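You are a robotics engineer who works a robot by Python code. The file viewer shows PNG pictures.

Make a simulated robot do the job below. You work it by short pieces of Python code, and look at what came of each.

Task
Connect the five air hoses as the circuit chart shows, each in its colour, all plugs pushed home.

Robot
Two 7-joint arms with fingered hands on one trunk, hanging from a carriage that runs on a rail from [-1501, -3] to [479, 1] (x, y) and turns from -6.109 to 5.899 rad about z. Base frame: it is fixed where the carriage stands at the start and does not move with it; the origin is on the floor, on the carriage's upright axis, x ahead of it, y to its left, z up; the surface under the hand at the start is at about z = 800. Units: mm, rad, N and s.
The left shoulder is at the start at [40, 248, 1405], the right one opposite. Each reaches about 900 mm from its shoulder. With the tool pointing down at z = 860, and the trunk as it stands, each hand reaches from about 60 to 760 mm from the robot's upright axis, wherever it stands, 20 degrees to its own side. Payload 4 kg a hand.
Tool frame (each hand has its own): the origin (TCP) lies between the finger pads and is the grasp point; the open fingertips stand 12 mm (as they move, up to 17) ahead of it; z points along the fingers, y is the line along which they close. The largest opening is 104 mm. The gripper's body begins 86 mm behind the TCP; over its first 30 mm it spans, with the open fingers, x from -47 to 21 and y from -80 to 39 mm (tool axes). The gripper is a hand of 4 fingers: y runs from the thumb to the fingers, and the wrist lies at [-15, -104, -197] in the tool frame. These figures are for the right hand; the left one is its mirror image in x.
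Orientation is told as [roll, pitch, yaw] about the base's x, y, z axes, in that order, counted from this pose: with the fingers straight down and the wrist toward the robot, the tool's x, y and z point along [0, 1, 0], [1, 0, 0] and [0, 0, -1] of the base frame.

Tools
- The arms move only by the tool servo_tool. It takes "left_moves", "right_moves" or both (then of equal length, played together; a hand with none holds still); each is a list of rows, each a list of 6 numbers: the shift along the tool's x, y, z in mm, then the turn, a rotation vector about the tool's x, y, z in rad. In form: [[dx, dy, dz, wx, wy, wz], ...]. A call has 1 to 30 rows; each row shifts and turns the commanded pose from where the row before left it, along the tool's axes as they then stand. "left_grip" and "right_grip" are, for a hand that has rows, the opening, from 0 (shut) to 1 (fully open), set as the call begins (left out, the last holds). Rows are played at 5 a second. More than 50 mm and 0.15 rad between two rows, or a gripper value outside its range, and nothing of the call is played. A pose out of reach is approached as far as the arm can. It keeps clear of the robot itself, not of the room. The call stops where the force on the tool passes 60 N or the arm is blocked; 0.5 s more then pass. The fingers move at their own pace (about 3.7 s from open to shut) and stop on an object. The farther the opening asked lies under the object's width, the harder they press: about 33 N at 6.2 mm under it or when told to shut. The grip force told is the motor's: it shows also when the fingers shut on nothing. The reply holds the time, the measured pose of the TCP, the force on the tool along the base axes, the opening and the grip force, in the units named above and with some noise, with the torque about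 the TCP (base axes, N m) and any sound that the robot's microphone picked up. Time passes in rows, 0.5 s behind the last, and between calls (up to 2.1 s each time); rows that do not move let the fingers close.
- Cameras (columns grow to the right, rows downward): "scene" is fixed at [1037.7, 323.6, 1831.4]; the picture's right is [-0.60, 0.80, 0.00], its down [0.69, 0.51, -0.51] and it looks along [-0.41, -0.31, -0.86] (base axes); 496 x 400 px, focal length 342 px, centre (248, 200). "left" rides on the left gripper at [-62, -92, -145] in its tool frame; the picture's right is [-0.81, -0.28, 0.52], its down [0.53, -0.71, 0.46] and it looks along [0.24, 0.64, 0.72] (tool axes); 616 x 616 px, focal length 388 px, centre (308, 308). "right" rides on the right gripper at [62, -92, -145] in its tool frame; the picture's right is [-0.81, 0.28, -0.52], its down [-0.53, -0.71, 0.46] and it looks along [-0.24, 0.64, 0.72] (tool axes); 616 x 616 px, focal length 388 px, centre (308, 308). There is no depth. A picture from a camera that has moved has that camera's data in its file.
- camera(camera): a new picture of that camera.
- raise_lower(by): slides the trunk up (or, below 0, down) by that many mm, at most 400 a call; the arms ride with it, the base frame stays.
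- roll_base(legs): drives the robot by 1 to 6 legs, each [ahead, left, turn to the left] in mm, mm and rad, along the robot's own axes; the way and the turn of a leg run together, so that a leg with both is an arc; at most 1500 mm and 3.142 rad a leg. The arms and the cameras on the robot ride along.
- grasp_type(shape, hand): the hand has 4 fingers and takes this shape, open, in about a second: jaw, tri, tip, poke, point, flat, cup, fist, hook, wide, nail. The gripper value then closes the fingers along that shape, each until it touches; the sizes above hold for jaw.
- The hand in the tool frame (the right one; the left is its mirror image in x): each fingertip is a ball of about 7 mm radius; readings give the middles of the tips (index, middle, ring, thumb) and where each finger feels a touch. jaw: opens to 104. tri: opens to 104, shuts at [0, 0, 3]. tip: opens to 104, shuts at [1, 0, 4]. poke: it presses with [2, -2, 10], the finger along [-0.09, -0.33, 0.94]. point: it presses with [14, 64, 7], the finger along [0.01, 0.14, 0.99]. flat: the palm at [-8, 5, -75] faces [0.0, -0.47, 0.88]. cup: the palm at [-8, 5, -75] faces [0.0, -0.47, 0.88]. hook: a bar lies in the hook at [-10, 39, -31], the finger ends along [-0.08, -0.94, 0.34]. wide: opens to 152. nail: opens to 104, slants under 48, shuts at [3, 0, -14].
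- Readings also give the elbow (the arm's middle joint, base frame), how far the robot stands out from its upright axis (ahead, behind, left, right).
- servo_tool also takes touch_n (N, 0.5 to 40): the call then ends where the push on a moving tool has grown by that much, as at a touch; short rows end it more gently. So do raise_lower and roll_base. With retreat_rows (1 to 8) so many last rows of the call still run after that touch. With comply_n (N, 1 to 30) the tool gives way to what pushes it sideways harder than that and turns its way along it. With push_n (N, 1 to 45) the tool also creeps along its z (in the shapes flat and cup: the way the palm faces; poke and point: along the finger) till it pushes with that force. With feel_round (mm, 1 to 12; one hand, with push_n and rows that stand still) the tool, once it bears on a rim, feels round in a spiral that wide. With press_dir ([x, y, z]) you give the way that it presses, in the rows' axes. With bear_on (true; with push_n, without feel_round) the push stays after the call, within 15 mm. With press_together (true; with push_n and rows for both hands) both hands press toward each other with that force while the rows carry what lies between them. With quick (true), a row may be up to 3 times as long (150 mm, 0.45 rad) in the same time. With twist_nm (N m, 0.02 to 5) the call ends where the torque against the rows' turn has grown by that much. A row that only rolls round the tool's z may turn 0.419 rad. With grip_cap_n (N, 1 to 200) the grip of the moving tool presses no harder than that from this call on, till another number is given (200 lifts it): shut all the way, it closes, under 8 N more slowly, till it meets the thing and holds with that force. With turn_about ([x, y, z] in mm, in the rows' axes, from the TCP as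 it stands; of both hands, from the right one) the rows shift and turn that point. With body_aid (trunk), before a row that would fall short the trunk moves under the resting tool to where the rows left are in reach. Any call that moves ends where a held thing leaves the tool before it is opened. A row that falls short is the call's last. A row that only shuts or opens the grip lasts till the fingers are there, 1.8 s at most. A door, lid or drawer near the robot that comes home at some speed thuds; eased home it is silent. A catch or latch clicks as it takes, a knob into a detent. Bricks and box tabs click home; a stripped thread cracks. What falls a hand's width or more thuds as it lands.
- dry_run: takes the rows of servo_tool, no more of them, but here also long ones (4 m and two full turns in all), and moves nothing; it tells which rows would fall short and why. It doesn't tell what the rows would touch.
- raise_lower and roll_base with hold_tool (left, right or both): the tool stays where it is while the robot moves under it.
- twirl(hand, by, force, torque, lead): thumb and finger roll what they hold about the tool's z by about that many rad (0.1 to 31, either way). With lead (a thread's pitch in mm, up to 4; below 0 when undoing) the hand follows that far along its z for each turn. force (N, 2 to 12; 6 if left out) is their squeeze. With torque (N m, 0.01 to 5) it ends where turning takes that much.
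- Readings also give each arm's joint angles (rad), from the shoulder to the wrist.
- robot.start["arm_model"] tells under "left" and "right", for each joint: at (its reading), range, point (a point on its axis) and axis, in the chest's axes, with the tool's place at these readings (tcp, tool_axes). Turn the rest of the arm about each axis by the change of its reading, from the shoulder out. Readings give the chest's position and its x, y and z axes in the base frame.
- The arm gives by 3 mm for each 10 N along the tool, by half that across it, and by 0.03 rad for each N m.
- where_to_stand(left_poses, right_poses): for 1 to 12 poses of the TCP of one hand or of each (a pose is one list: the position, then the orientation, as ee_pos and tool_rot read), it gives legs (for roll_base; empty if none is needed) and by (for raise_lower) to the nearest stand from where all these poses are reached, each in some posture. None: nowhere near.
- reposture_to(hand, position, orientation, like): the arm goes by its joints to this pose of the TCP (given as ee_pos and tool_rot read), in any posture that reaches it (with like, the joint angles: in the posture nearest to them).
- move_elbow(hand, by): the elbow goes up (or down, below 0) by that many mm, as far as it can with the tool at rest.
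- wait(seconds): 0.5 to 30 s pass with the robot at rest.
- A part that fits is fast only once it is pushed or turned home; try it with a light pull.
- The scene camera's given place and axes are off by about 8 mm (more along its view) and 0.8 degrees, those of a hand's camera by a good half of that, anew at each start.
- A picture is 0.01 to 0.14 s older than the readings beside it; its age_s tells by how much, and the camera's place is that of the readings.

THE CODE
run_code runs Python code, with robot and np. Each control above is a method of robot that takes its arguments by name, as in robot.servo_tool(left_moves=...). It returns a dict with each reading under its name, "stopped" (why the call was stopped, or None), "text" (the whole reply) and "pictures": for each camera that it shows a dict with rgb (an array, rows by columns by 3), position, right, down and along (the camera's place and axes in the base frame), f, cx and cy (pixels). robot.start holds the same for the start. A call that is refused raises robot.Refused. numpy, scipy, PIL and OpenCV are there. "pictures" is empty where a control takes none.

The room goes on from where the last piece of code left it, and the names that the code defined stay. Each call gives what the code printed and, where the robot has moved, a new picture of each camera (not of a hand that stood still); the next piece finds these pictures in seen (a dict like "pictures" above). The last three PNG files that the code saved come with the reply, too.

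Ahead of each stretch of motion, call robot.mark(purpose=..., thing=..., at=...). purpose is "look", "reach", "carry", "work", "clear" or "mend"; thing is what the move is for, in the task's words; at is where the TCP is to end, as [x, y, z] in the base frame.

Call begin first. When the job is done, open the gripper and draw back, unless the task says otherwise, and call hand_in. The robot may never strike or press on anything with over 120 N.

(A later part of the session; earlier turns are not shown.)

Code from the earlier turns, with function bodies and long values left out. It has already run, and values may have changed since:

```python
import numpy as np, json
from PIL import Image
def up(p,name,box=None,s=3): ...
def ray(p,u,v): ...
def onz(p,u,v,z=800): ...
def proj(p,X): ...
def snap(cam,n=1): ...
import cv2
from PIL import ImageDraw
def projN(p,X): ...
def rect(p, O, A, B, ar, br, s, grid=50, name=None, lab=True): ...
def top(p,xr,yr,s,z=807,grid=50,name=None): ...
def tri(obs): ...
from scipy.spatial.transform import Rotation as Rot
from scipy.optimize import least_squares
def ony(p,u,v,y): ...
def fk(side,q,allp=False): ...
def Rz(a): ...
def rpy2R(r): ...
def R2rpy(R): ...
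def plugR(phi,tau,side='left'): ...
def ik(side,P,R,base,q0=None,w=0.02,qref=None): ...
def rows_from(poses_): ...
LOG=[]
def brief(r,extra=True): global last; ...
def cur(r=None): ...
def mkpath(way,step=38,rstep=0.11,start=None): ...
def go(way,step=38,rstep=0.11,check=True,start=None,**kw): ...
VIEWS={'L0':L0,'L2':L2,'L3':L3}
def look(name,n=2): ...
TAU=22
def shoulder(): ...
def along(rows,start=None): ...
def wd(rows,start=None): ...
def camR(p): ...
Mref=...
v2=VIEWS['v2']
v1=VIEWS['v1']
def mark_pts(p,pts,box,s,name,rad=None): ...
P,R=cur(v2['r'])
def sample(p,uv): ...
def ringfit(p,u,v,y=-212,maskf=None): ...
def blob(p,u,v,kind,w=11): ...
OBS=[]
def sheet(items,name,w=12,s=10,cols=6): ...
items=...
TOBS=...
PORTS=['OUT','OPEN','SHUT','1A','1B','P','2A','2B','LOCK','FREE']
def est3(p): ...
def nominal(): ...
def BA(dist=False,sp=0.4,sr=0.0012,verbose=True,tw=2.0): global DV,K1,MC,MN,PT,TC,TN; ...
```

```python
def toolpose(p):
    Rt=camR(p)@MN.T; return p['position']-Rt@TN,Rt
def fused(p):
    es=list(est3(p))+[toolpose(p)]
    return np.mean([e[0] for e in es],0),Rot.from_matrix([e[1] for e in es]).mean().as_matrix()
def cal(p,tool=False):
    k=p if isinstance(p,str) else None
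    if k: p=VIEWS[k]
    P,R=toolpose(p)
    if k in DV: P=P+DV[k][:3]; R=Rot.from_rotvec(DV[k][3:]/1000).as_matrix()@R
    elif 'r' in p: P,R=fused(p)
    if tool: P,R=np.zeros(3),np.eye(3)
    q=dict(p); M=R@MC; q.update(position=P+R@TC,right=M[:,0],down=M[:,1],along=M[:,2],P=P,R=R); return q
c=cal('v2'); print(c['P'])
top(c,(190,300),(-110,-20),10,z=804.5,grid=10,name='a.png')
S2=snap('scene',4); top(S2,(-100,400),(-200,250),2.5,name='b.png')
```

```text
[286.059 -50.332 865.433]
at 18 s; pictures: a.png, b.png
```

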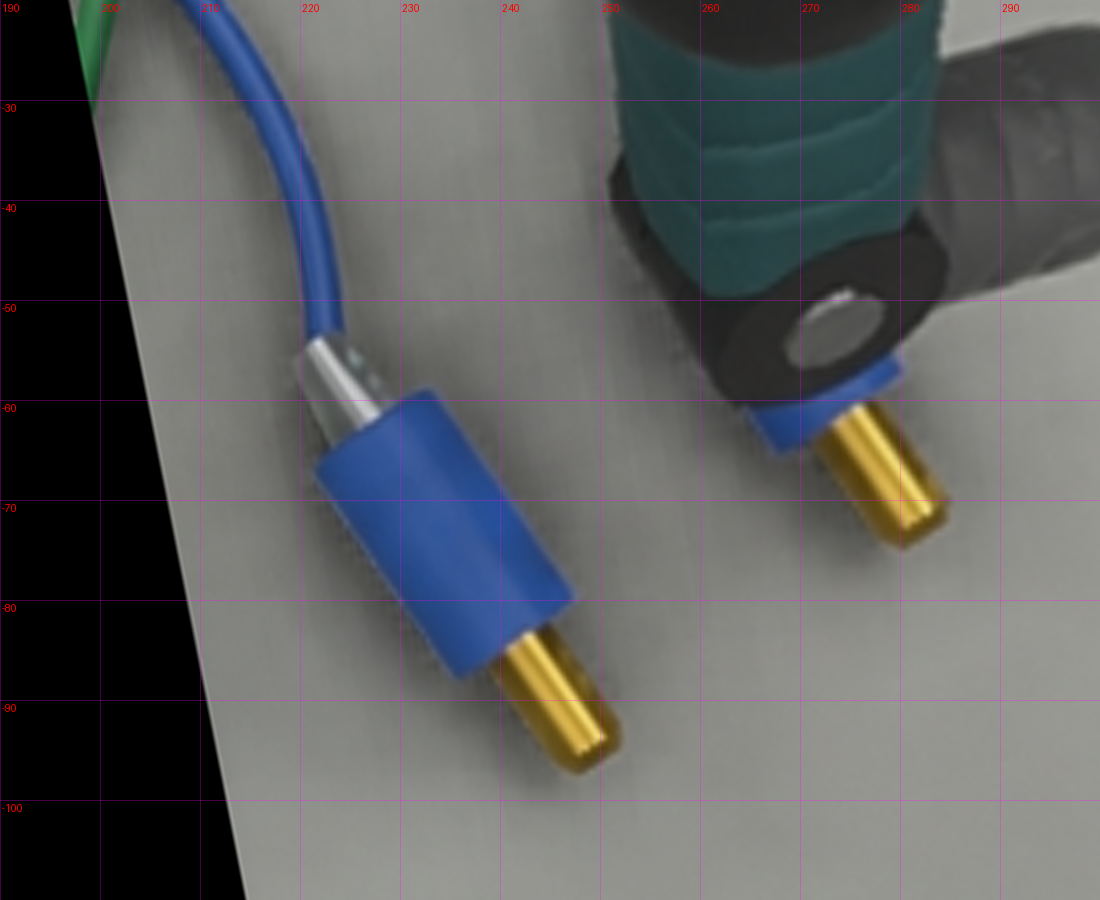

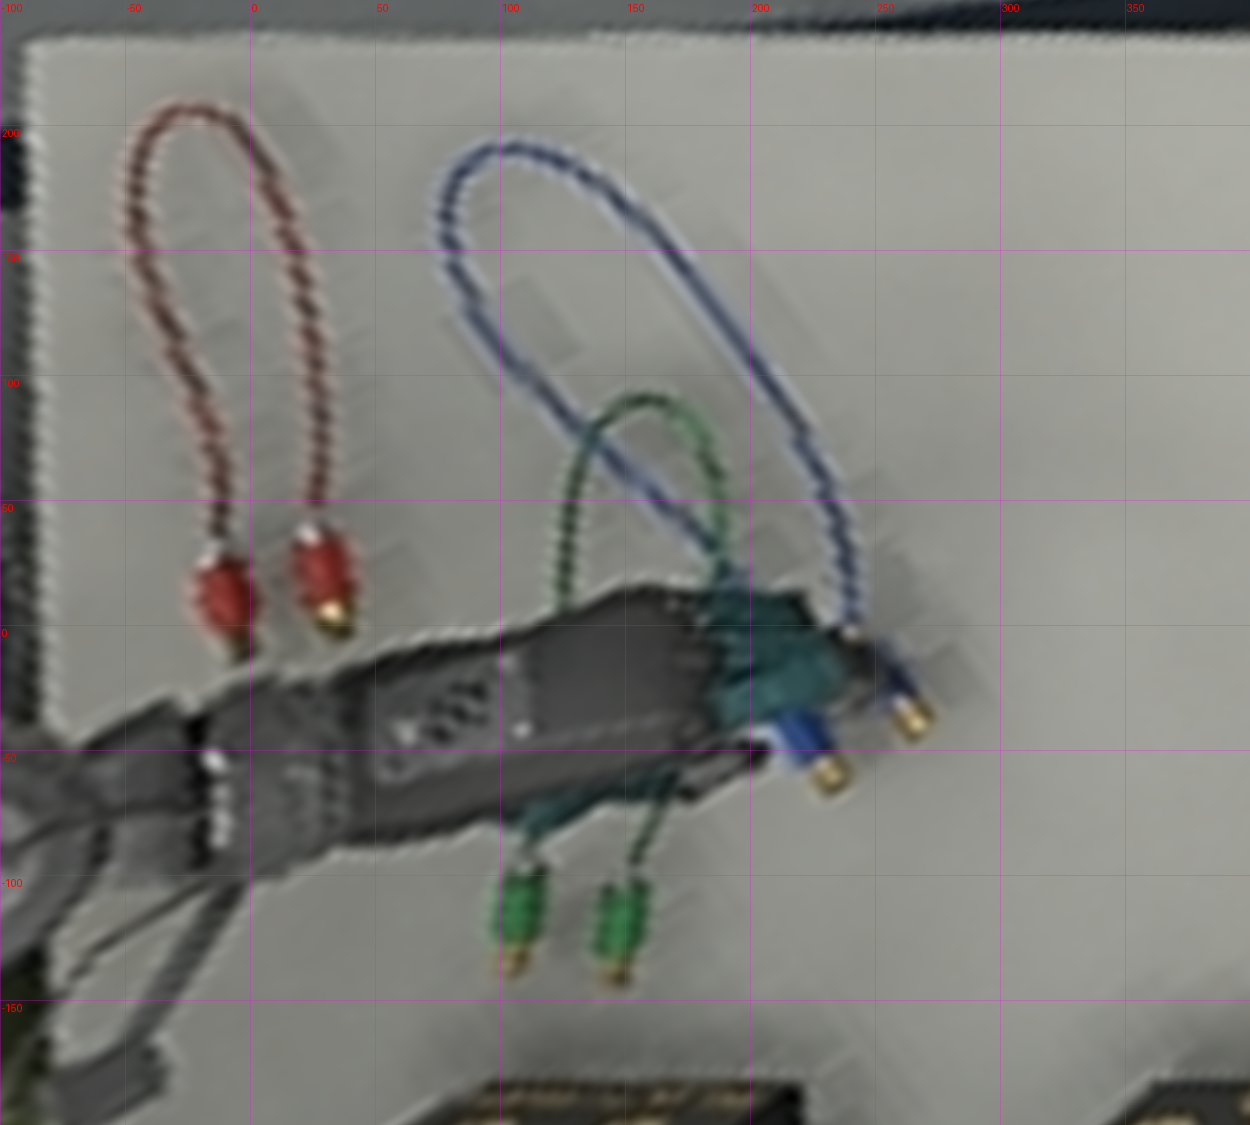

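```python
PIN=np.array([-2.2,-0.4,-15.5])
def dirv(phi): return np.array([np.cos(np.radians(phi)),np.sin(np.radians(phi)),0])
def now():
    p=snap('left',1); p['r']=LOG[-1]; return fused(p)
phi=-55.6; Rg=plugR(phi,TAU); G=np.array([241.6,-83.7,804.5])-16*dirv(phi)
robot.mark(purpose="reach",thing="blue hose, first plug",at=(G-Rg@PIN).tolist())
tgt=G+[0,0,24]-Rg@PIN
r=go([(tgt,Rg)],step=20,start=now(),left_grip=0.23); v=look('v3'); print(tgt,fused(v)[0])
c=cal('v3'); top(c,(190,300),(-110,-20),10,z=804.5,grid=10,name='a.png')
```

```text
t 19.5 stopped None pos [234.4, -72.6, 812.0] rot [-0.378, 0.002, 0.601] F [0.0, 0.4, 0.8] T [0.02, 0.03, -0.01] open 24.3 grip 0.1
    left_fingertips: [[-3.6, 19.0, -12.7], [8.9, -4.3, -47.6], [25.2, -7.1, -54.5], [-2.1, -20.2, -15.3]] | left_joint angles: [-0.571, 0.18, -0.815, 1.984, -1.019, -1.593, 2.34] | left_elbow: [109.4, 286.2, 1055.9] | chest position: [-0.4, 0.9, 1339.6]
[235.019 -73.38  813.305] [234.177 -72.06  811.69 ]
at 20 s; pictures: scene, left, a.png
```

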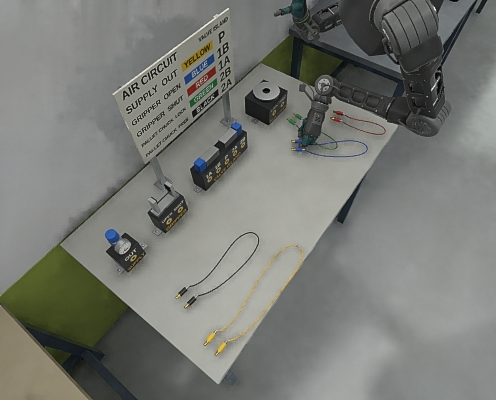

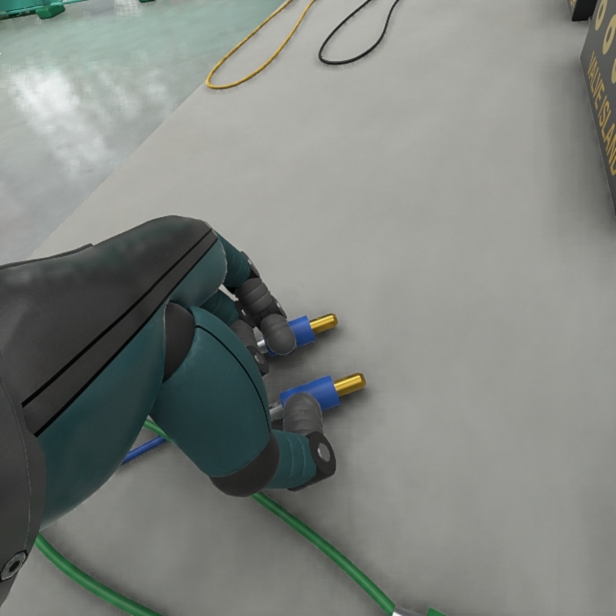

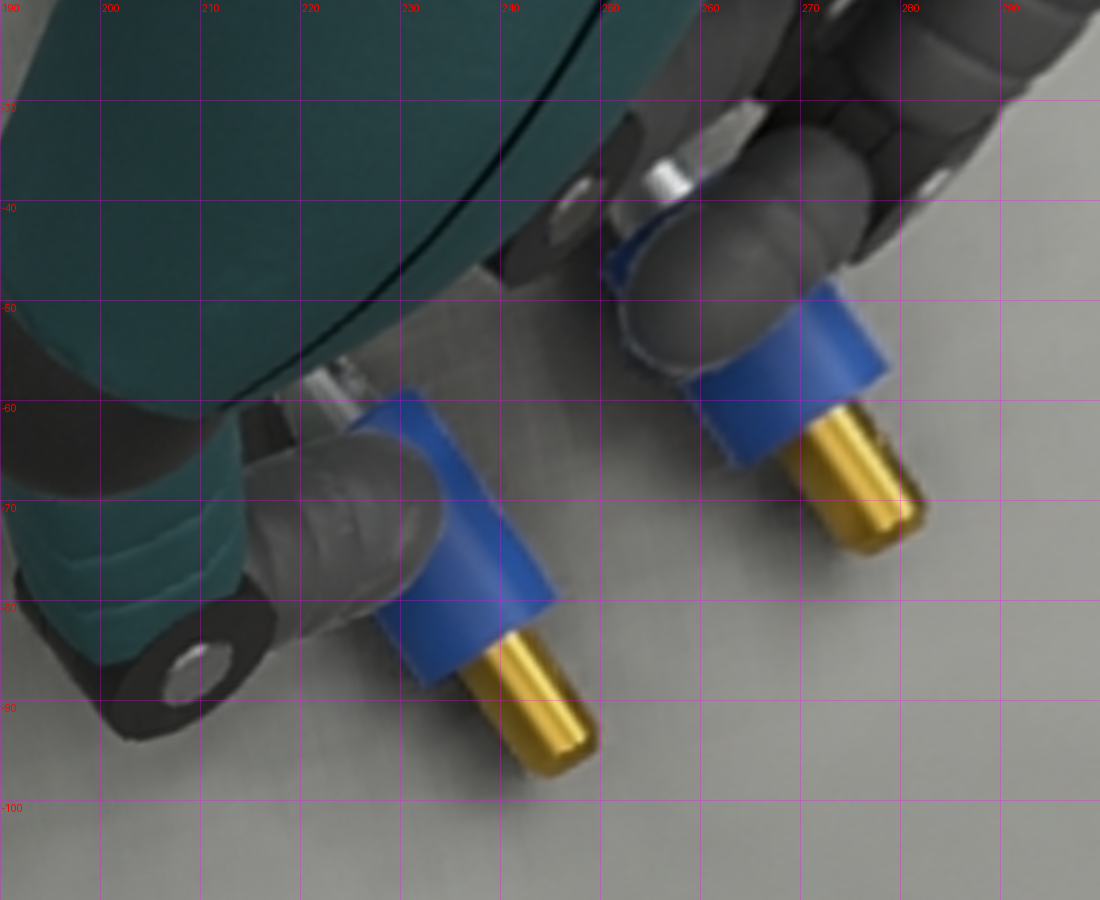

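```python
from scipy.spatial import ConvexHull
from scipy.ndimage import gaussian_filter1d
DIM=dict(rb=7.0,lb=25.0,rt=3.5,lt=15.0,ch=1.5,re=2.4)
def frame(d):
    a=np.cross(d,[0.13,0.21,1.]); a/=np.linalg.norm(a); return np.stack([d,a,np.cross(d,a)],1)
def ring_(s,r,n=48):
    t=np.arange(n)*2*np.pi/n; return np.stack([s+0*t,r*np.cos(t),r*np.sin(t)],1)
def outline(c,F,d,D=None,ds=1.2):
    D=D or DIM; M=frame(d); out=[]
    parts=[np.r_[ring_(-D['lb'],D['rb']),ring_(0,D['rb'])],np.r_[ring_(0,D['rt']),ring_(D['lt']-D['ch'],D['rt']),ring_(D['lt'],D['re'])]]
    hs=[]
    for Lp in parts:
        uv,_=projN(c,F+Lp@M.T); h=ConvexHull(uv); hs.append((h,uv))
    for j,Lp in enumerate(parts):
        h,uv=hs[j]; idx=np.r_[h.vertices,h.vertices[0]]; q=uv[idx]; sl=np.r_[0,np.cumsum(np.linalg.norm(np.diff(q,axis=0),axis=1))]
        for s in np.arange(0,sl[-1],ds):
            i=min(np.searchsorted(sl,s,'right')-1,len(idx)-2); w=(s-sl[i])/(sl[i+1]-sl[i])
            Lq=Lp[idx[i]]*(1-w)+Lp[idx[i+1]]*w; t=q[i+1]-q[i]; n=np.array([t[1],-t[0]])/np.linalg.norm(t)
            pt=proj(c,F+M@Lq); o=hs[1-j][0]
            if (o.equations[:,:2]@pt+o.equations[:,2]).max()<2: continue
            out.append((j,Lq,pt,n))
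    return out
def iscol(px,col):
    r,g,b=px[...,0],px[...,1],px[...,2]
    return dict(blue=(b-r>22),red=(r-g>30),green=(g-r>20)&(g-b>8),yellow=(g-b>45),black=(px.max(-1)<62),brass=(r-b>20))[col]
def fitplug(c,F,d,col,cons,iters=(5,3,2,1.6),name=None,scale=False):
    F=np.array(F,float); d=np.array(d,float)/np.linalg.norm(d)
    for W in iters:
        ol=outline(c,F,d); ts=np.arange(-W-1,W+1.01,0.2); use=[]
        pts=np.array([o[2] for o in ol]); nn=np.array([o[3] for o in ol])
        prof=sample(c,pts[:,None]+ts[None,:,None]*nn[:,None]); g=gaussian_filter1d(prof.min(-1),2,axis=1,order=1)/0.2
        ins=sample(c,pts[:,None]+(ts[None,:,None]-1.8)*nn[:,None]); outs=sample(c,pts[:,None]+(ts[None,:,None]+3)*nn[:,None])
        for i,o in enumerate(ol):
            cc='brass' if o[0] else col
            gi=np.where(iscol(ins[i],cc)&~iscol(outs[i],cc)&(np.abs(ts)<=W),g[i],0); k=np.argmax(gi)
            if gi[k]>9 and g[i,k]>=g[i,k-1] and g[i,k]>=g[i,k+1]:
                dk=0.5*(g[i,k-1]-g[i,k+1])/(g[i,k-1]-2*g[i,k]+g[i,k+1]-1e-9)
                use.append((o[1],o[2]+(ts[k]+0.2*dk)*o[3],o[3],o[0]))
        Lq=np.array([u[0] for u in use]); E_=np.array([u[1] for u in use]); N=np.array([u[2] for u in use]); M=frame(d)
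        def st(x):
            M2=cv2.Rodrigues(M[:,1]*x[3]+M[:,2]*x[4])[0]@M; return F+x[:3],M2
        def f(x):
            F2,M2=st(x); uv,_=projN(c,F2+(Lq*(1+x[5]))@M2.T)
            return np.r_[((uv-E_)*N).sum(1)/0.5,x[5]/(0.1 if scale else 1e-4)]
        def ff(x):
            r=f(x); r=np.sign(r)*np.sqrt(np.log1p(r**2)); F2,M2=st(x); return np.r_[r[:-1],f(x)[-1],cons(F2,M2[:,0])]
        s=least_squares(ff,np.zeros(6),x_scale=[1,1,1,.05,.05,.05]); res=f(s.x)[:-1]*0.5; F,M2=st(s.x); d=M2[:,0]
    if name:
        ctr=proj(c,F-5*d).astype(int); w=62; z=8; box=(ctr[0]-w,ctr[1]-w,ctr[0]+w,ctr[1]+w)
        im=Image.fromarray(c['rgb'].astype(np.uint8)).crop(box).resize((2*w*z,2*w*z),Image.BICUBIC); D=ImageDraw.Draw(im)
        for o in outline(c,F,d,{k:v*(1+s.x[5]) for k,v in DIM.items()}): u,v=(o[2]-box[:2])*z; D.ellipse([u-1,v-1,u+1,v+1],fill=(255,0,255))
        for e in E_: u,v=(e-box[:2])*z; D.ellipse([u-1,v-1,u+1,v+1],fill=(0,255,0))
        im.save(name)
    return F,d,dict(n=len(use),med=round(float(np.median(np.abs(res))),2),scale=round(1+s.x[5],3))
ZP=803.
ontable=lambda F,d: np.array([(F[2]-ZP)/0.01,d[2]/0.001])
az=lambda d: np.degrees(np.arctan2(d[1],d[0]))
for k,n,F0,nm in [('v2','b1',[241.6,-83.7],'a.png'),('v2','b2',[274.5,-61],None),('v3','b1',[240,-83.7],'b.png'),('v3','b2',[272.7,-61],None)]:
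    c=cal(k); F,d,i=fitplug(c,F0+[ZP],dirv(-56),'blue',ontable,name=nm,scale=True); print(k,n,F,az(d),i)
    OBS.append((k,n,proj(c,F+5*d*i['scale']),0.3))
uv,ro,ri,e=ringfit(VIEWS['v3'],601,14); print(uv,ro,e); OBS.append(('v3','1A',uv,0.4))
uv,ro,ri,e=ringfit(VIEWS['v3'],610,38); print(uv,ro,e); OBS.append(('v3','1B',uv,0.4))
s=BA()
```

```text
v2 b1 [241.614 -83.465 803.   ] -55.341495508853995 {'n': 181, 'med': 0.15, 'scale': np.float64(1.014)}
v2 b2 [274.468 -60.937 803.   ] -55.215156035104286 {'n': 71, 'med': 0.13, 'scale': np.float64(0.997)}
v3 b1 [239.688 -83.57  803.   ] -55.1077244717501 {'n': 118, 'med': 0.2, 'scale': np.float64(1.002)}
v3 b2 [272.301 -61.093 803.   ] -55.23017357975042 {'n': 77, 'med': 0.13, 'scale': np.float64(1.001)}
[601.384  11.553] 12.43369960870578 7.762311961758304
[609.418  34.617] 12.120165187081522 8.091480348701117
mount [-1.597  0.702  0.869 -2.542  2.698  9.268  0.    -0.   ] sd [0.713 0.728 1.253 1.874 1.959 1.139 0.001 0.001] chi2 24.5 dof 70
1A [ 590.06  -215.912  838.412]
1B [ 542.122 -215.962  838.335]
2A [ 445.961 -215.911  838.349]
OPEN [ 796.815 -215.929  838.398]
OUT [ 954.885 -215.831  838.318]
P [ 494.217 -216.007  838.284]
SHUT [ 742.449 -215.905  838.402]
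b1 [244.56  -87.398 800.394]
b2 [277.709 -64.552 800.45 ]
gc [ 712.676 -217.013  794.747]
nt [1294.8    243.682  766.871]
sc [ 916.171 -216.579  794.804]
tc [1062.721  203.782  794.664]
vc [ 618.312 -217.2    794.582]
y1 [992.003 156.728 804.389]
y2 [990.071 115.787 804.704]
L0 [ 0.227 -0.007  0.26  -0.713 -1.552  0.679]
L2 [-0.048 -0.068 -0.    -0.135  0.097 -0.413]
L3 [-0.051 -0.055 -0.196  0.597  0.822 -0.542]
v1 [-0.14   0.157  0.04   0.059  0.004  0.437]
v2 [-0.083  0.009 -0.338  0.281  1.271 -0.656]
v3 [ 0.094 -0.036  0.234 -0.3   -0.568  0.084]
at 20 s; pictures: a.png, b.png
```

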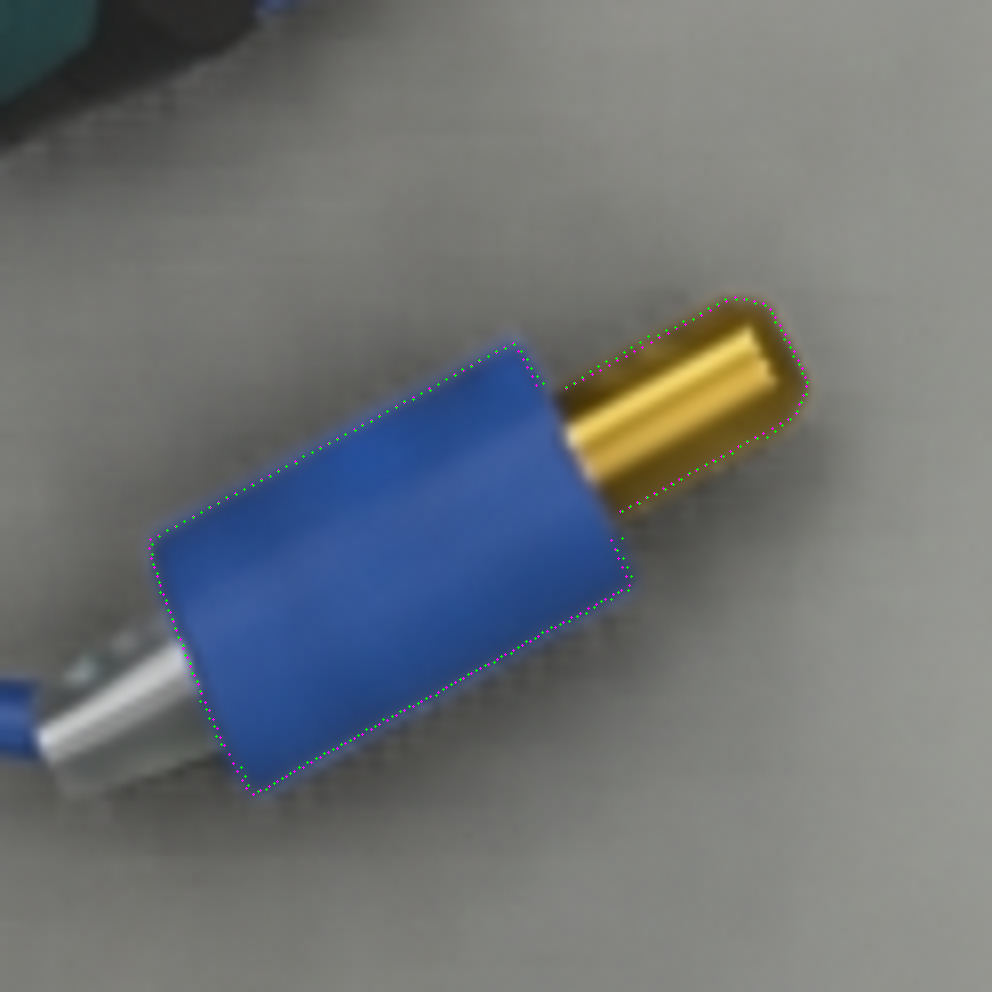

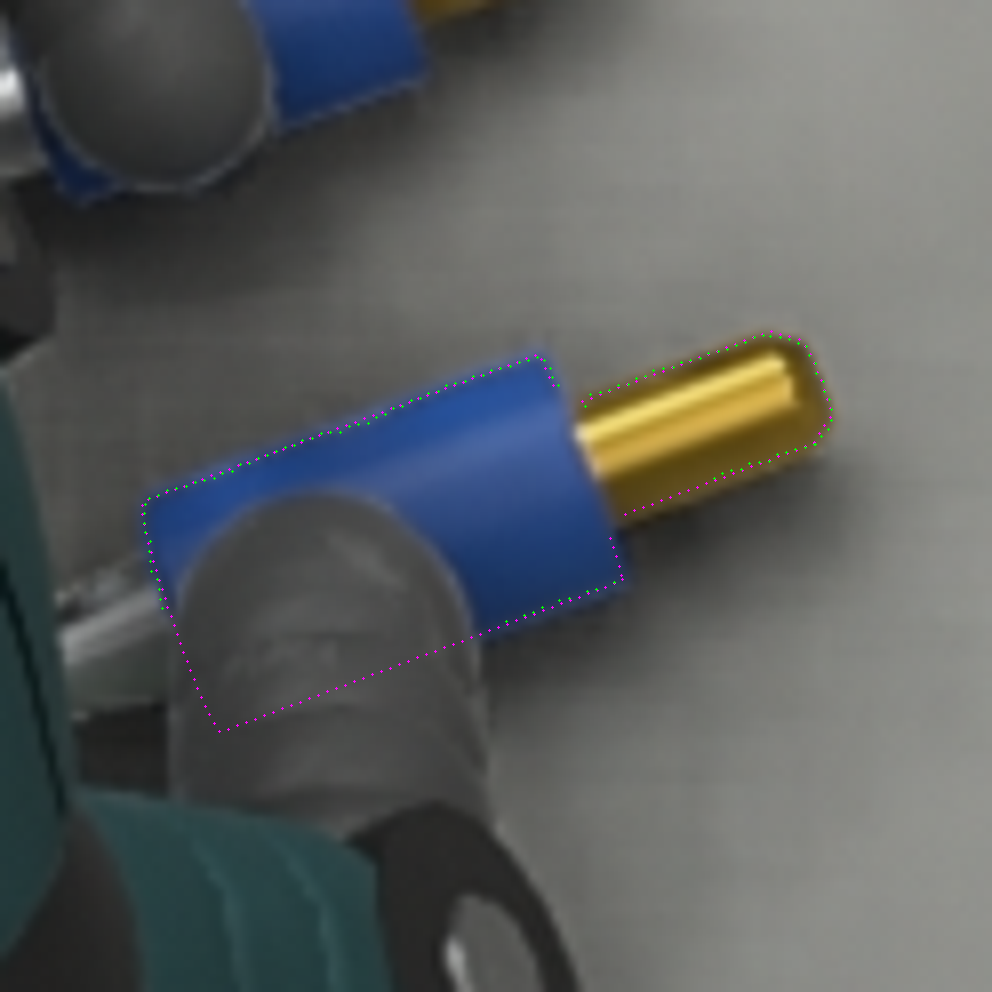

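```python
ZP=801.5; PIN=np.array([-2.8,-0.5,-14.0])
c=cal('v3'); F,d,i=fitplug(c,[241,-83.4,ZP],dirv(-55.2),'blue',ontable,scale=True); print(F,az(d),i)
Rg=plugR(az(d),TAU); G=F-15.5*d
robot.mark(purpose="reach",thing="blue hose, first plug",at=(G-Rg@PIN).tolist())
rows=rows_from([(c['P'],c['R'])]+[(G+[0,0,h]-Rg@PIN,Rg) for h in (18,11,7,5,3.5,2,0.5,-1,-2.5)])
r=brief(robot.servo_tool(left_moves=rows,touch_n=3)); v=look('v4'); P,R=fused(v)
print([P+R@t for t in np.array(r['left_fingertips'])[[0,3]]])
up(v,'a.png',(220,270,400,500),5)
```

```text
[241.132 -83.509 801.5  ] -55.02376665173074 {'n': 116, 'med': 0.2, 'scale': np.float64(1.012)}
t 20.7 stopped stopped in row 3 (left hand): the force on the tool changed by as much as was asked; the commanded pose now lies on the row's line, as far along as the tool got pos [234.1, -72.1, 804.6] rot [-0.387, -0.001, 0.609] F [-0.7, 0.2, 1.0] T [-0.02, -0.01, 0.02] open 24.3 grip 0.0
    left_fingertips: [[-2.6, 20.4, -13.8], [8.9, -4.3, -47.6], [25.2, -7.1, -54.5], [-2.1, -20.2, -15.3]] | left_touch: [[1.7, 35.5, -12.6], -, -, -] | left_joint angles: [-0.569, 0.175, -0.81, 1.96, -1.025, -1.58, 2.367] | left_elbow: [111.6, 285.2, 1055.4] | chest position: [-0.5, 0.8, 1339.5] | stopped in row 3 (left hand): the force on the tool changed by as much as was asked; the commanded pose now lies on the row's line, as far along as the tool got
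[array([248.901, -58.13 , 818.419]), array([215.02 , -80.526, 819.566])]
at 21 s; pictures: scene, left, a.png
```

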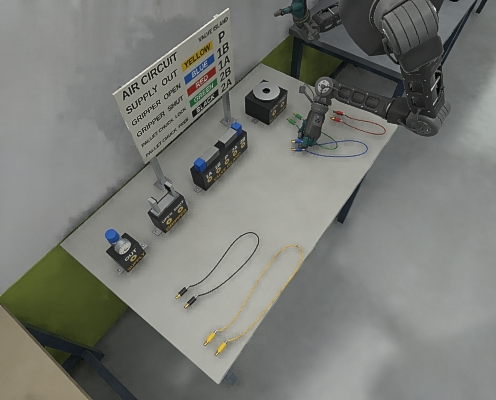

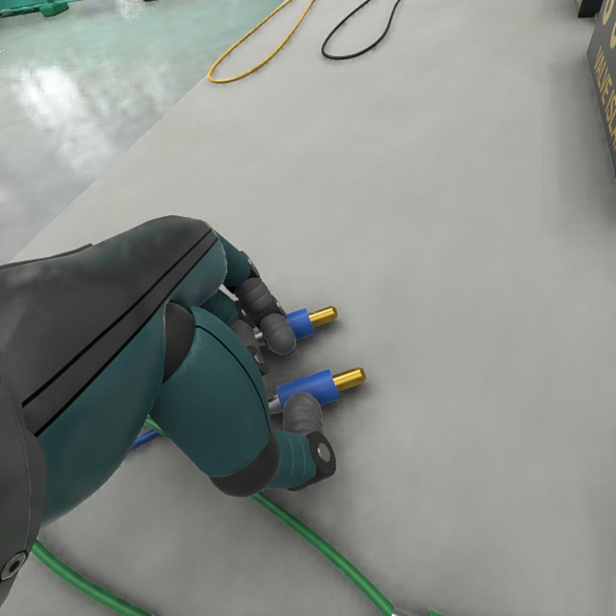

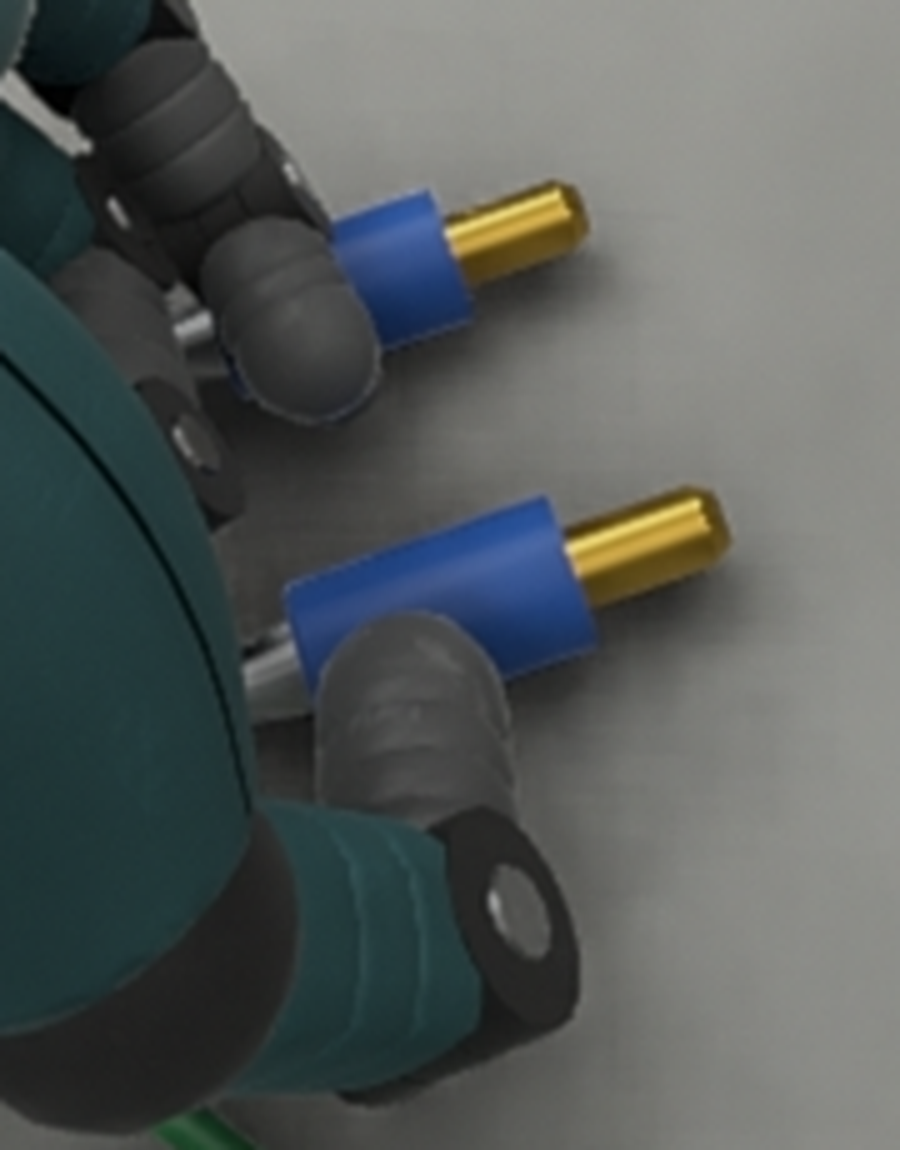

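```python
def BA(dist=False,sp=0.4,sr=0.0012,verbose=True,tw=3.0,zt=(800.5,0.4)):
    global TN,MN,TC,MC,PT,DV,K1
    TN,MN=nominal()
    ks=sorted({o[0] for o in OBS}); ns=sorted({o[1] for o in OBS})
    X0=[]
    for n in ns:
        ob=[(VIEWS[o[0]],*o[2]) for o in OBS if o[1]==n]
        X0.append(PT[n] if n in PT else ony(*ob[0],-214) if n in PORTS else tri(ob)[0])
    base={k:fused(VIEWS[k]) for k in ks}
    P0=np.array([base[k][0] for k in ks]); Rb=np.array([base[k][1] for k in ks])
    ki=np.array([ks.index(o[0]) for o in OBS]); ni=np.array([ns.index(o[1]) for o in OBS]); UV=np.array([o[2] for o in OBS]); SG=np.array([o[3] for o in OBS])[:,None]
    TT=np.array([t[0] for t in TOBS]); TU=np.array([t[1] for t in TOBS])
    pi=[i for i,n in enumerate(ns) if n in PORTS]; ti=[ns.index(n) for n in ('tc','sc','gc','vc')]; bi=[ns.index(n) for n in ('b1','b2')]
    def un(x): return TN+x[:3],Rot.from_rotvec(x[3:6]/1000).as_matrix()@MN,x[6:8],x[8:8+6*len(ks)].reshape(-1,6),x[8+6*len(ks):].reshape(-1,3)
    def pr(c,k1):
        n=c[:,:2]/c[:,2:]; return 308+387.9*(1+k1[1]/100)*n*(1+k1[0]/100*(n*n).sum(1)[:,None])
    def f(x):
        t,M,k1,dv,X=un(x); Rs=Rot.from_rotvec(dv[:,3:]/1000).as_matrix()@Rb
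        loc=np.einsum('nji,nj->ni',Rs[ki],X[ni]-P0[ki]-dv[ki,:3]); pp=X[pi]; zz=X[ti,2]
        return np.concatenate([((pr((loc-t)@M,k1)-UV)/SG).ravel(),((pr((TT-t)@M,k1)-TU)/tw).ravel(),(x[:3]@MN)/[3,3,7],x[3:6]/8,k1/(2 if dist else 0.001),(dv[:,:3]/sp).ravel(),(dv[:,3:]/1000/sr).ravel(),(pp[:,1]-pp[:,1].mean())/0.2,(pp[:,2]-pp[:,2].mean())/0.2,(zz-zz.mean())/0.7,(X[bi,2]-7-zz.mean())/0.7,[(X[bi,2].mean()-7-zt[0])/zt[1]]])
    s=least_squares(f,np.r_[np.zeros(8+6*len(ks)),np.ravel(X0)])
    TC,MC,K1,dv,X=un(s.x); DV=dict(zip(ks,dv)); PT=dict(zip(ns,X)); sd=np.sqrt(np.diag(np.linalg.pinv(s.jac.T@s.jac)))
    print('mount',s.x[:8],'sd',sd[:8],'chi2',round(2*s.cost,1),'dof',len(s.fun)-len(s.x),'dv rms',dv.std(0))
    if verbose:
        print('; '.join(f'{n} {np.round(PT[n],1)}' for n in ns)); print('tips res',s.fun[2*len(OBS):2*len(OBS)+2*len(TOBS)]*tw)
    return s
def cal(p,tool=False):
    k=p if isinstance(p,str) else None
    if k: p=VIEWS[k]
    P,R=fused(p)
    if k in DV: P=P+DV[k][:3]; R=Rot.from_rotvec(DV[k][3:]/1000).as_matrix()@R
    if tool: P,R=np.zeros(3),np.eye(3)
    q=dict(p); M=R@MC; q.update(position=P+R@TC,right=M[:,0],down=M[:,1],along=M[:,2],P=P,R=R); return q
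s=BA(zt=(800,20)); s=BA(True); s=BA()
ZP=807.5
for k in ('v2','v3','v4'):
    c=cal(k)
    for n in ('b1','b2'):
        F,d,i=fitplug(c,PT[n]-5*dirv(-55),dirv(-55.2),'blue',ontable,scale=True); print(k,n,F,az(d),i,c['R'].T@(F-15.5*d-c['P']))
c=cal('v3'); mark_pts(c,[c['P']+c['R']@t for t in np.array(c['r']['left_fingertips'])[[0,3]]],(220,290,380,500),6,'a.png',7)
c=cal('L0'); mark_pts(c,[c['P']+c['R']@t for t in np.array(c['r']['left_fingertips'])],(200,250,400,560),4,'b.png',7)
```

```text
mount [-1.879  0.54  -0.197 -1.465  3.532  9.362  0.    -0.   ] sd [0.967 0.953 1.667 1.761 1.95  1.058 0.001 0.001] chi2 25.7 dof 73 dv rms [0.272 0.246 0.256 0.448 0.766 0.627]
1A [ 590.1 -216.4  838.4]; 1B [ 542.  -216.4  838.4]; 2A [ 445.7 -216.4  838.4]; OPEN [ 796.9 -216.4  838.4]; OUT [ 954.7 -216.3  838.4]; P [ 493.9 -216.4  838.4]; SHUT [ 742.6 -216.4  838.4]; b1 [243.7 -87.5 801.6]; b2 [276.8 -64.8 801.7]; gc [ 712.7 -217.4  794.7]; nt [1294.7  243.5  766.9]; sc [ 916.  -217.   794.8]; tc [1062.9  203.7  794.8]; vc [ 618.2 -217.6  794.6]; y1 [991.6 156.5 804.8]; y2 [989.7 115.6 805.1]
tips res [ 0.663  1.548  2.09   3.391 -0.818 -3.59   0.173 -1.049  0.213 -1.457]
mount [-3.663  0.206 -3.097  1.611  3.288  6.978  0.081 -0.857] sd [0.697 1.342 1.261 2.684 2.356 2.057 0.254 0.65 ] chi2 31.4 dof 73 dv rms [0.297 0.221 0.33  0.58  0.682 0.487]
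1A [ 587.2 -217.2  843.3]; 1B [ 539.3 -217.2  843.3]; 2A [ 443.5 -217.2  843.3]; OPEN [ 793.4 -217.2  843.3]; OUT [ 950.6 -217.2  843.3]; P [ 491.5 -217.3  843.3]; SHUT [ 739.2 -217.2  843.3]; b1 [241.9 -89.1 807.3]; b2 [274.6 -66.5 807.3]; gc [ 708.5 -218.1  800.3]; nt [1288.   242.1  772.3]; sc [ 911.3 -217.8  800.3]; tc [1056.6  202.   800.3]; vc [ 614.6 -218.3  800.1]; y1 [985.8 154.9 810.2]; y2 [984.  114.  810.5]
tips res [ 0.975  3.657  1.727  4.047 -2.622 -5.752  0.269  1.304  0.762  0.483]
mount [-3.939 -1.266 -4.237 -1.071  2.874  8.995  0.    -0.   ] sd [0.64  0.716 0.85  1.759 1.931 1.051 0.001 0.001] chi2 33.2 dof 73 dv rms [0.313 0.215 0.322 0.504 0.595 0.513]
1A [ 587.7 -217.3  843.5]; 1B [ 539.7 -217.3  843.5]; 2A [ 443.7 -217.3  843.5]; OPEN [ 794.2 -217.3  843.5]; OUT [ 951.4 -217.2  843.5]; P [ 491.8 -217.3  843.5]; SHUT [ 740.  -217.3  843.5]; b1 [242.1 -89.  807.3]; b2 [275.  -66.4 807.3]; gc [ 709.6 -218.1  800.2]; nt [1289.6  241.2  772.1]; sc [ 912.5 -217.8  800.3]; tc [1058.2  201.4  800.2]; vc [ 615.5 -218.4  800.1]; y1 [987.8 154.5 810. ]; y2 [985.9 113.7 810.3]
tips res [ 1.016  4.14   1.773  4.143 -2.632 -5.982  0.269  1.938  0.755  1.148]
v2 b1 [239.197 -84.843 807.5  ] -55.33804594099842 {'n': 180, 'med': 0.15, 'scale': np.float64(1.016)} [ 27.687 -59.055  50.612]
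v2 b2 [272.095 -62.287 807.5  ] -55.187943354564766 {'n': 71, 'med': 0.13, 'scale': np.float64(0.999)} [ 31.87  -19.463  48.955]
v3 b1 [239.062 -84.901 807.5  ] -55.10322215249224 {'n': 116, 'med': 0.2, 'scale': np.float64(1.009)} [ 4.01  -3.777  3.433]
v3 b2 [271.909 -62.281 807.5  ] -55.255218861682586 {'n': 77, 'med': 0.15, 'scale': np.float64(1.009)} [ 4.095 36.145  3.36 ]
v4 b1 [237.413 -85.569 807.5  ] -55.293175964561115 {'n': 117, 'med': 0.17, 'scale': np.float64(1.008)} [ 1.102 -4.751 -3.534]
v4 b2 [270.516 -62.966 807.5  ] -55.244703550279006 {'n': 77, 'med': 0.14, 'scale': np.float64(1.002)} [ 0.737 35.316 -3.329]
at 21 s; pictures: a.png, b.png
```

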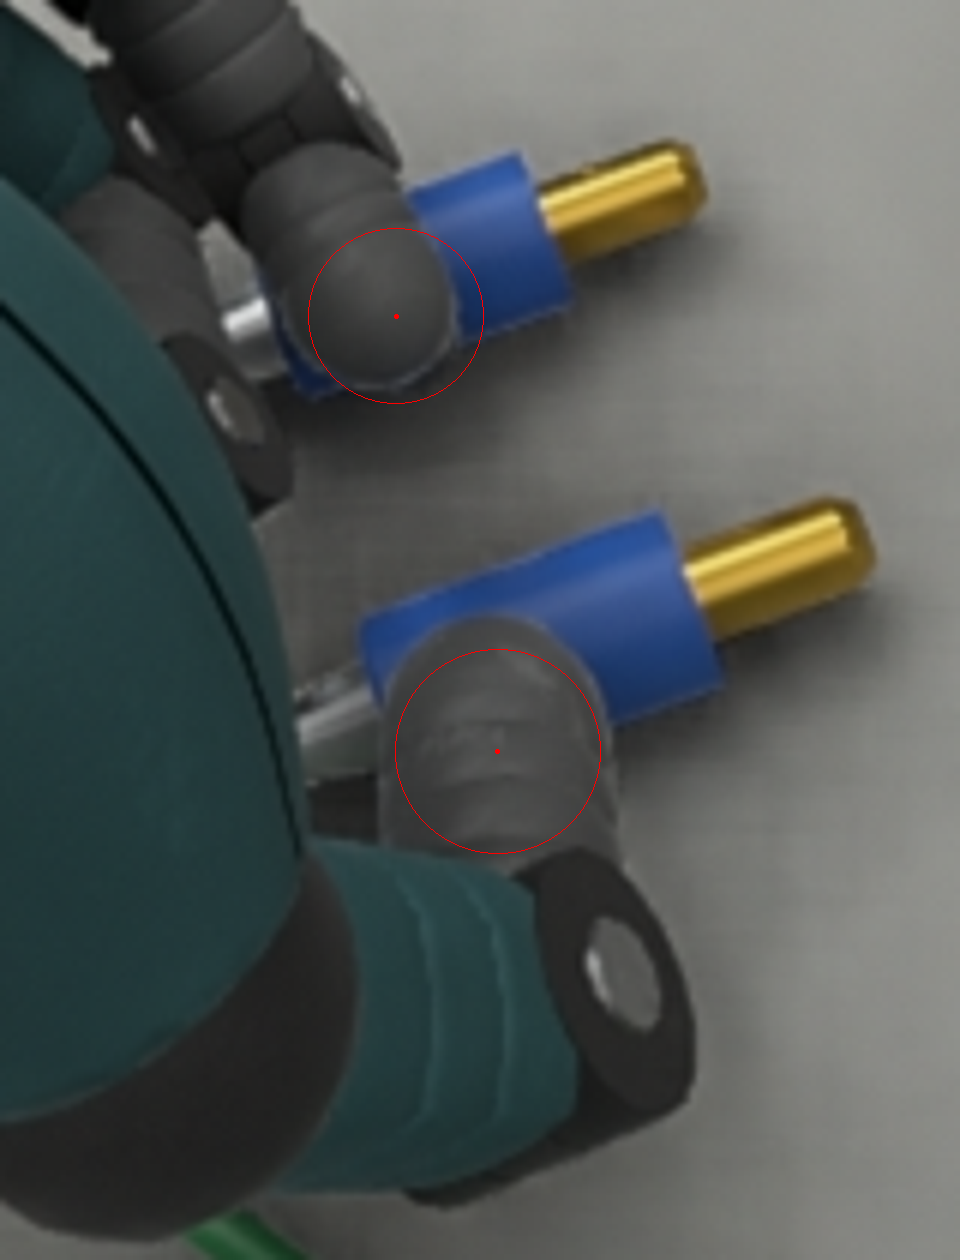

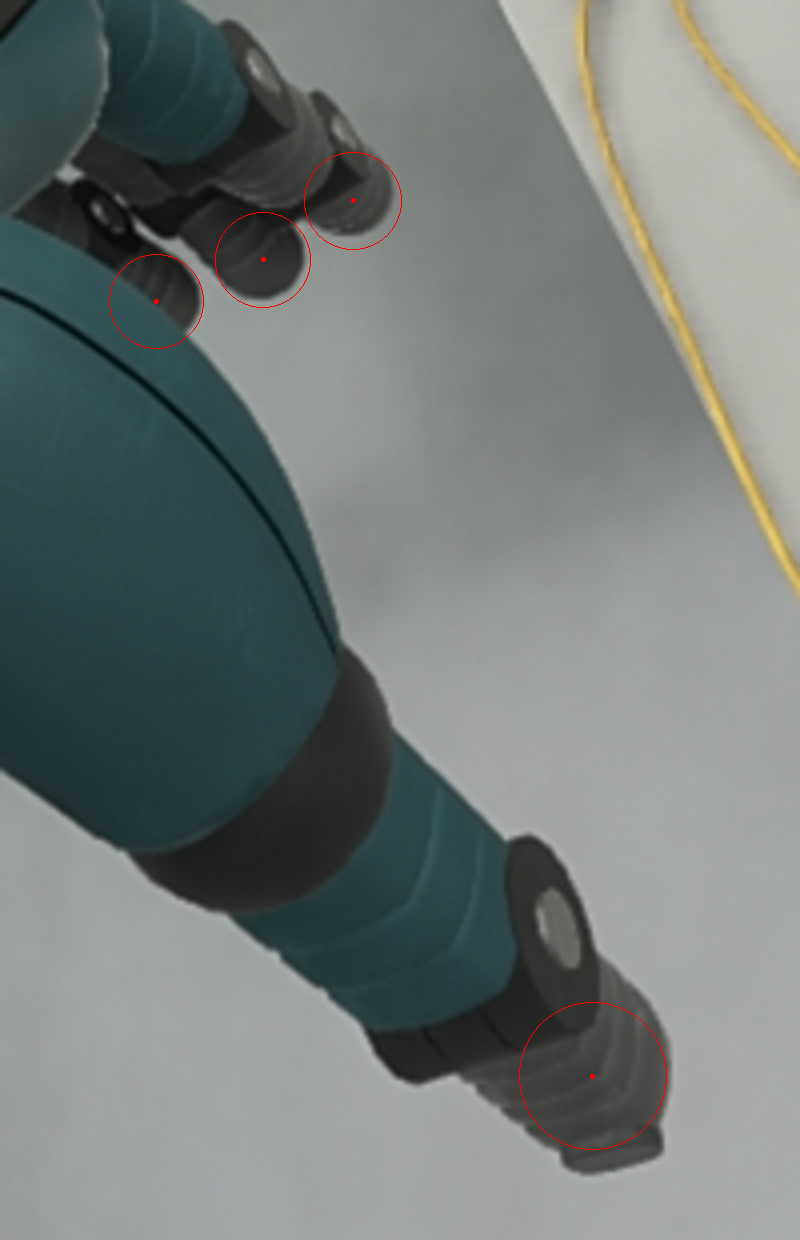

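```python
c=cal('v4'); P,R=c['P'],c['R']
PIN=np.array([-1,-0.3,3.5]); d=dirv(-55.2); F=np.array([238.5,-85.1,ZP]); G=F-15.5*d; Rg=plugR(-55.2,TAU)
tgt=G+[0,0,20]-Rg@PIN
robot.mark(purpose="mend",thing="blue hose, first plug",at=tgt.tolist())
r=go([(tgt,Rg)],step=15,start=(P,R))
r=brief(robot.grasp_type(shape='tip',hand='left'))
r=brief(robot.servo_tool(left_moves=[[0]*6],left_grip=0.22)); v=look('v5')
up(v,'a.png',(220,270,400,500),5)
```

```text
t 21.7 stopped None pos [229.0, -69.3, 831.5] rot [-0.386, 0.002, 0.608] F [0.2, 0.6, -0.2] T [0.0, 0.02, -0.01] open 23.5 grip 0.0
    left_fingertips: [[-2.4, 18.3, -13.8], [8.9, -4.3, -47.6], [25.2, -7.1, -54.5], [-2.1, -20.2, -15.3]] | left_joint angles: [-0.599, 0.178, -0.827, 2.042, -1.049, -1.62, 2.321] | left_elbow: [102.5, 291.3, 1060.7] | chest position: [-0.5, 0.8, 1339.5]
t 22.6 stopped None pos [229.4, -69.4, 831.4] rot [-0.386, 0.002, 0.611] F [-0.1, -0.1, -0.6] T [-0.02, -0.03, 0.01] open 91.5 grip 0.1
    left_fingertips: [[0.7, 57.7, 2.1], [8.9, -4.3, -47.6], [25.2, -7.1, -54.5], [-1.2, -58.4, 2.0]] | left_joint angles: [-0.597, 0.178, -0.827, 2.04, -1.051, -1.62, 2.321] | left_elbow: [104.3, 291.5, 1060.1] | chest position: [-0.5, 0.8, 1339.6]
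t 24.4 stopped None pos [229.4, -69.3, 831.4] rot [-0.386, 0.002, 0.611] F [1.0, 0.5, -0.2] T [0.0, -0.01, 0.0] open 20.9 grip 0.1
    left_mean force: [0.09, -0.14, -0.22] | left_fingertips: [[0.3, 17.6, 3.8], [8.9, -4.3, -47.6], [25.2, -7.1, -54.5], [-0.4, -18.3, 2.8]] | left_joint angles: [-0.597, 0.178, -0.827, 2.04, -1.051, -1.62, 2.321] | left_elbow: [104.3, 291.5, 1060.1] | chest position: [-0.5, 0.8, 1339.6]
at 24 s; pictures: scene, left, a.png
```

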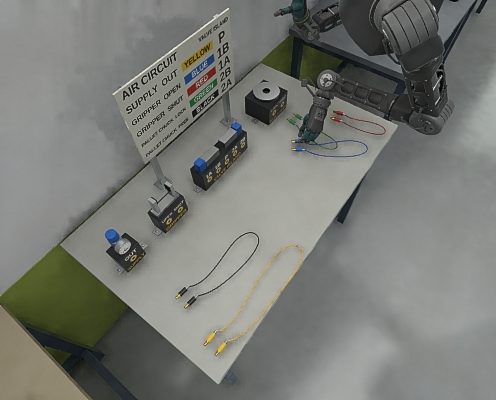

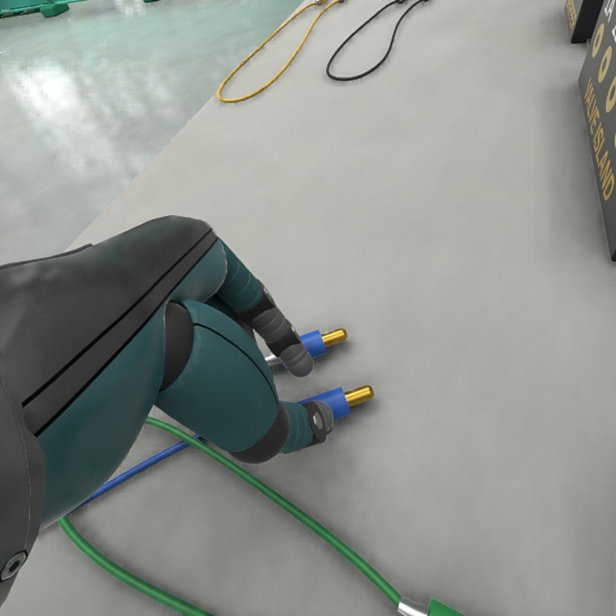

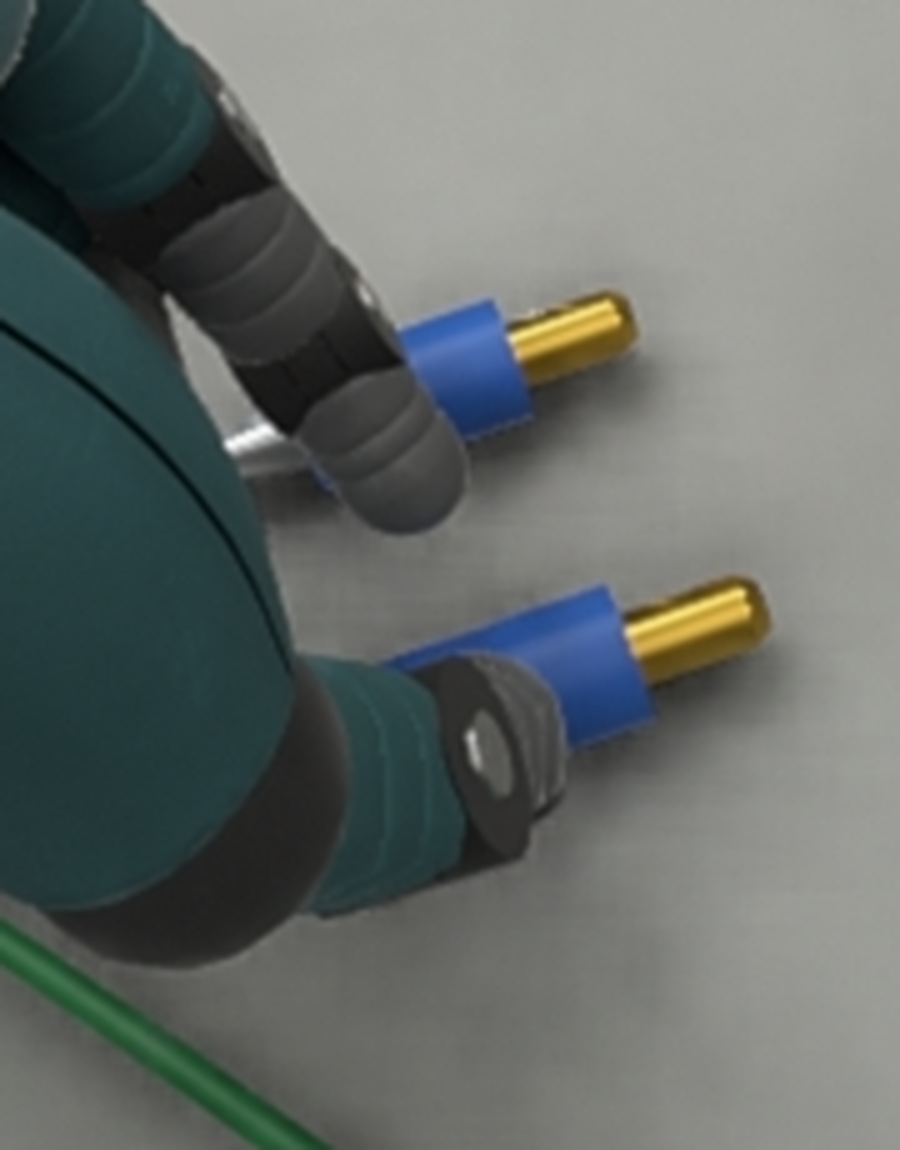

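```python
PIN=np.array([-0.5,-0.4,3.5])
c=cal('v5'); F,d,i=fitplug(c,F,d,'blue',ontable,scale=True); print(F,az(d),i)
Rg=plugR(az(d),TAU); G=F-15.5*d
robot.mark(purpose="reach",thing="blue hose, first plug",at=(G-Rg@PIN).tolist())
rows=rows_from([(c['P'],c['R'])]+[(G+[0,0,h]-Rg@PIN,Rg) for h in (13,8,5,3.5,2,0.5,-1,-2.5,-4)])
r=brief(robot.servo_tool(left_moves=rows,touch_n=3)); v=look('v6'); P,R=fused(v)
print([P+R@t for t in np.array(r['left_fingertips'])[[0,3]]])
up(v,'a.png',(220,270,400,500),5)
```

```text
[238.738 -85.094 807.5  ] -55.791284713897056 {'n': 108, 'med': 0.12, 'scale': np.float64(0.998)}
t 26.5 stopped stopped in row 7 (left hand): the force on the tool changed by as much as was asked; the commanded pose now lies on the row's line, as far along as the tool got pos [229.0, -71.8, 811.8] rot [-0.378, 0.002, 0.6] F [0.8, 0.9, 0.5] T [0.01, 0.05, 0.04] open 21.7 grip 0.1
    left_fingertips: [[-0.3, 18.6, 4.0], [8.9, -4.3, -47.6], [25.2, -7.1, -54.5], [-0.2, -18.8, 2.4]] | left_touch: [-, -, -, [6.3, -20.9, 12.6]] | left_joint angles: [-0.586, 0.169, -0.817, 1.984, -1.037, -1.588, 2.342] | left_elbow: [103.4, 285.4, 1059.0] | chest position: [-0.5, 0.8, 1339.5] | stopped in row 7 (left hand): the force on the tool changed by as much as was asked; the commanded pose now lies on the row's line, as far along as the tool got
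[array([244.499, -62.317, 808.586]), array([213.258, -82.883, 810.126])]
at 26 s; pictures: scene, left, a.png
```

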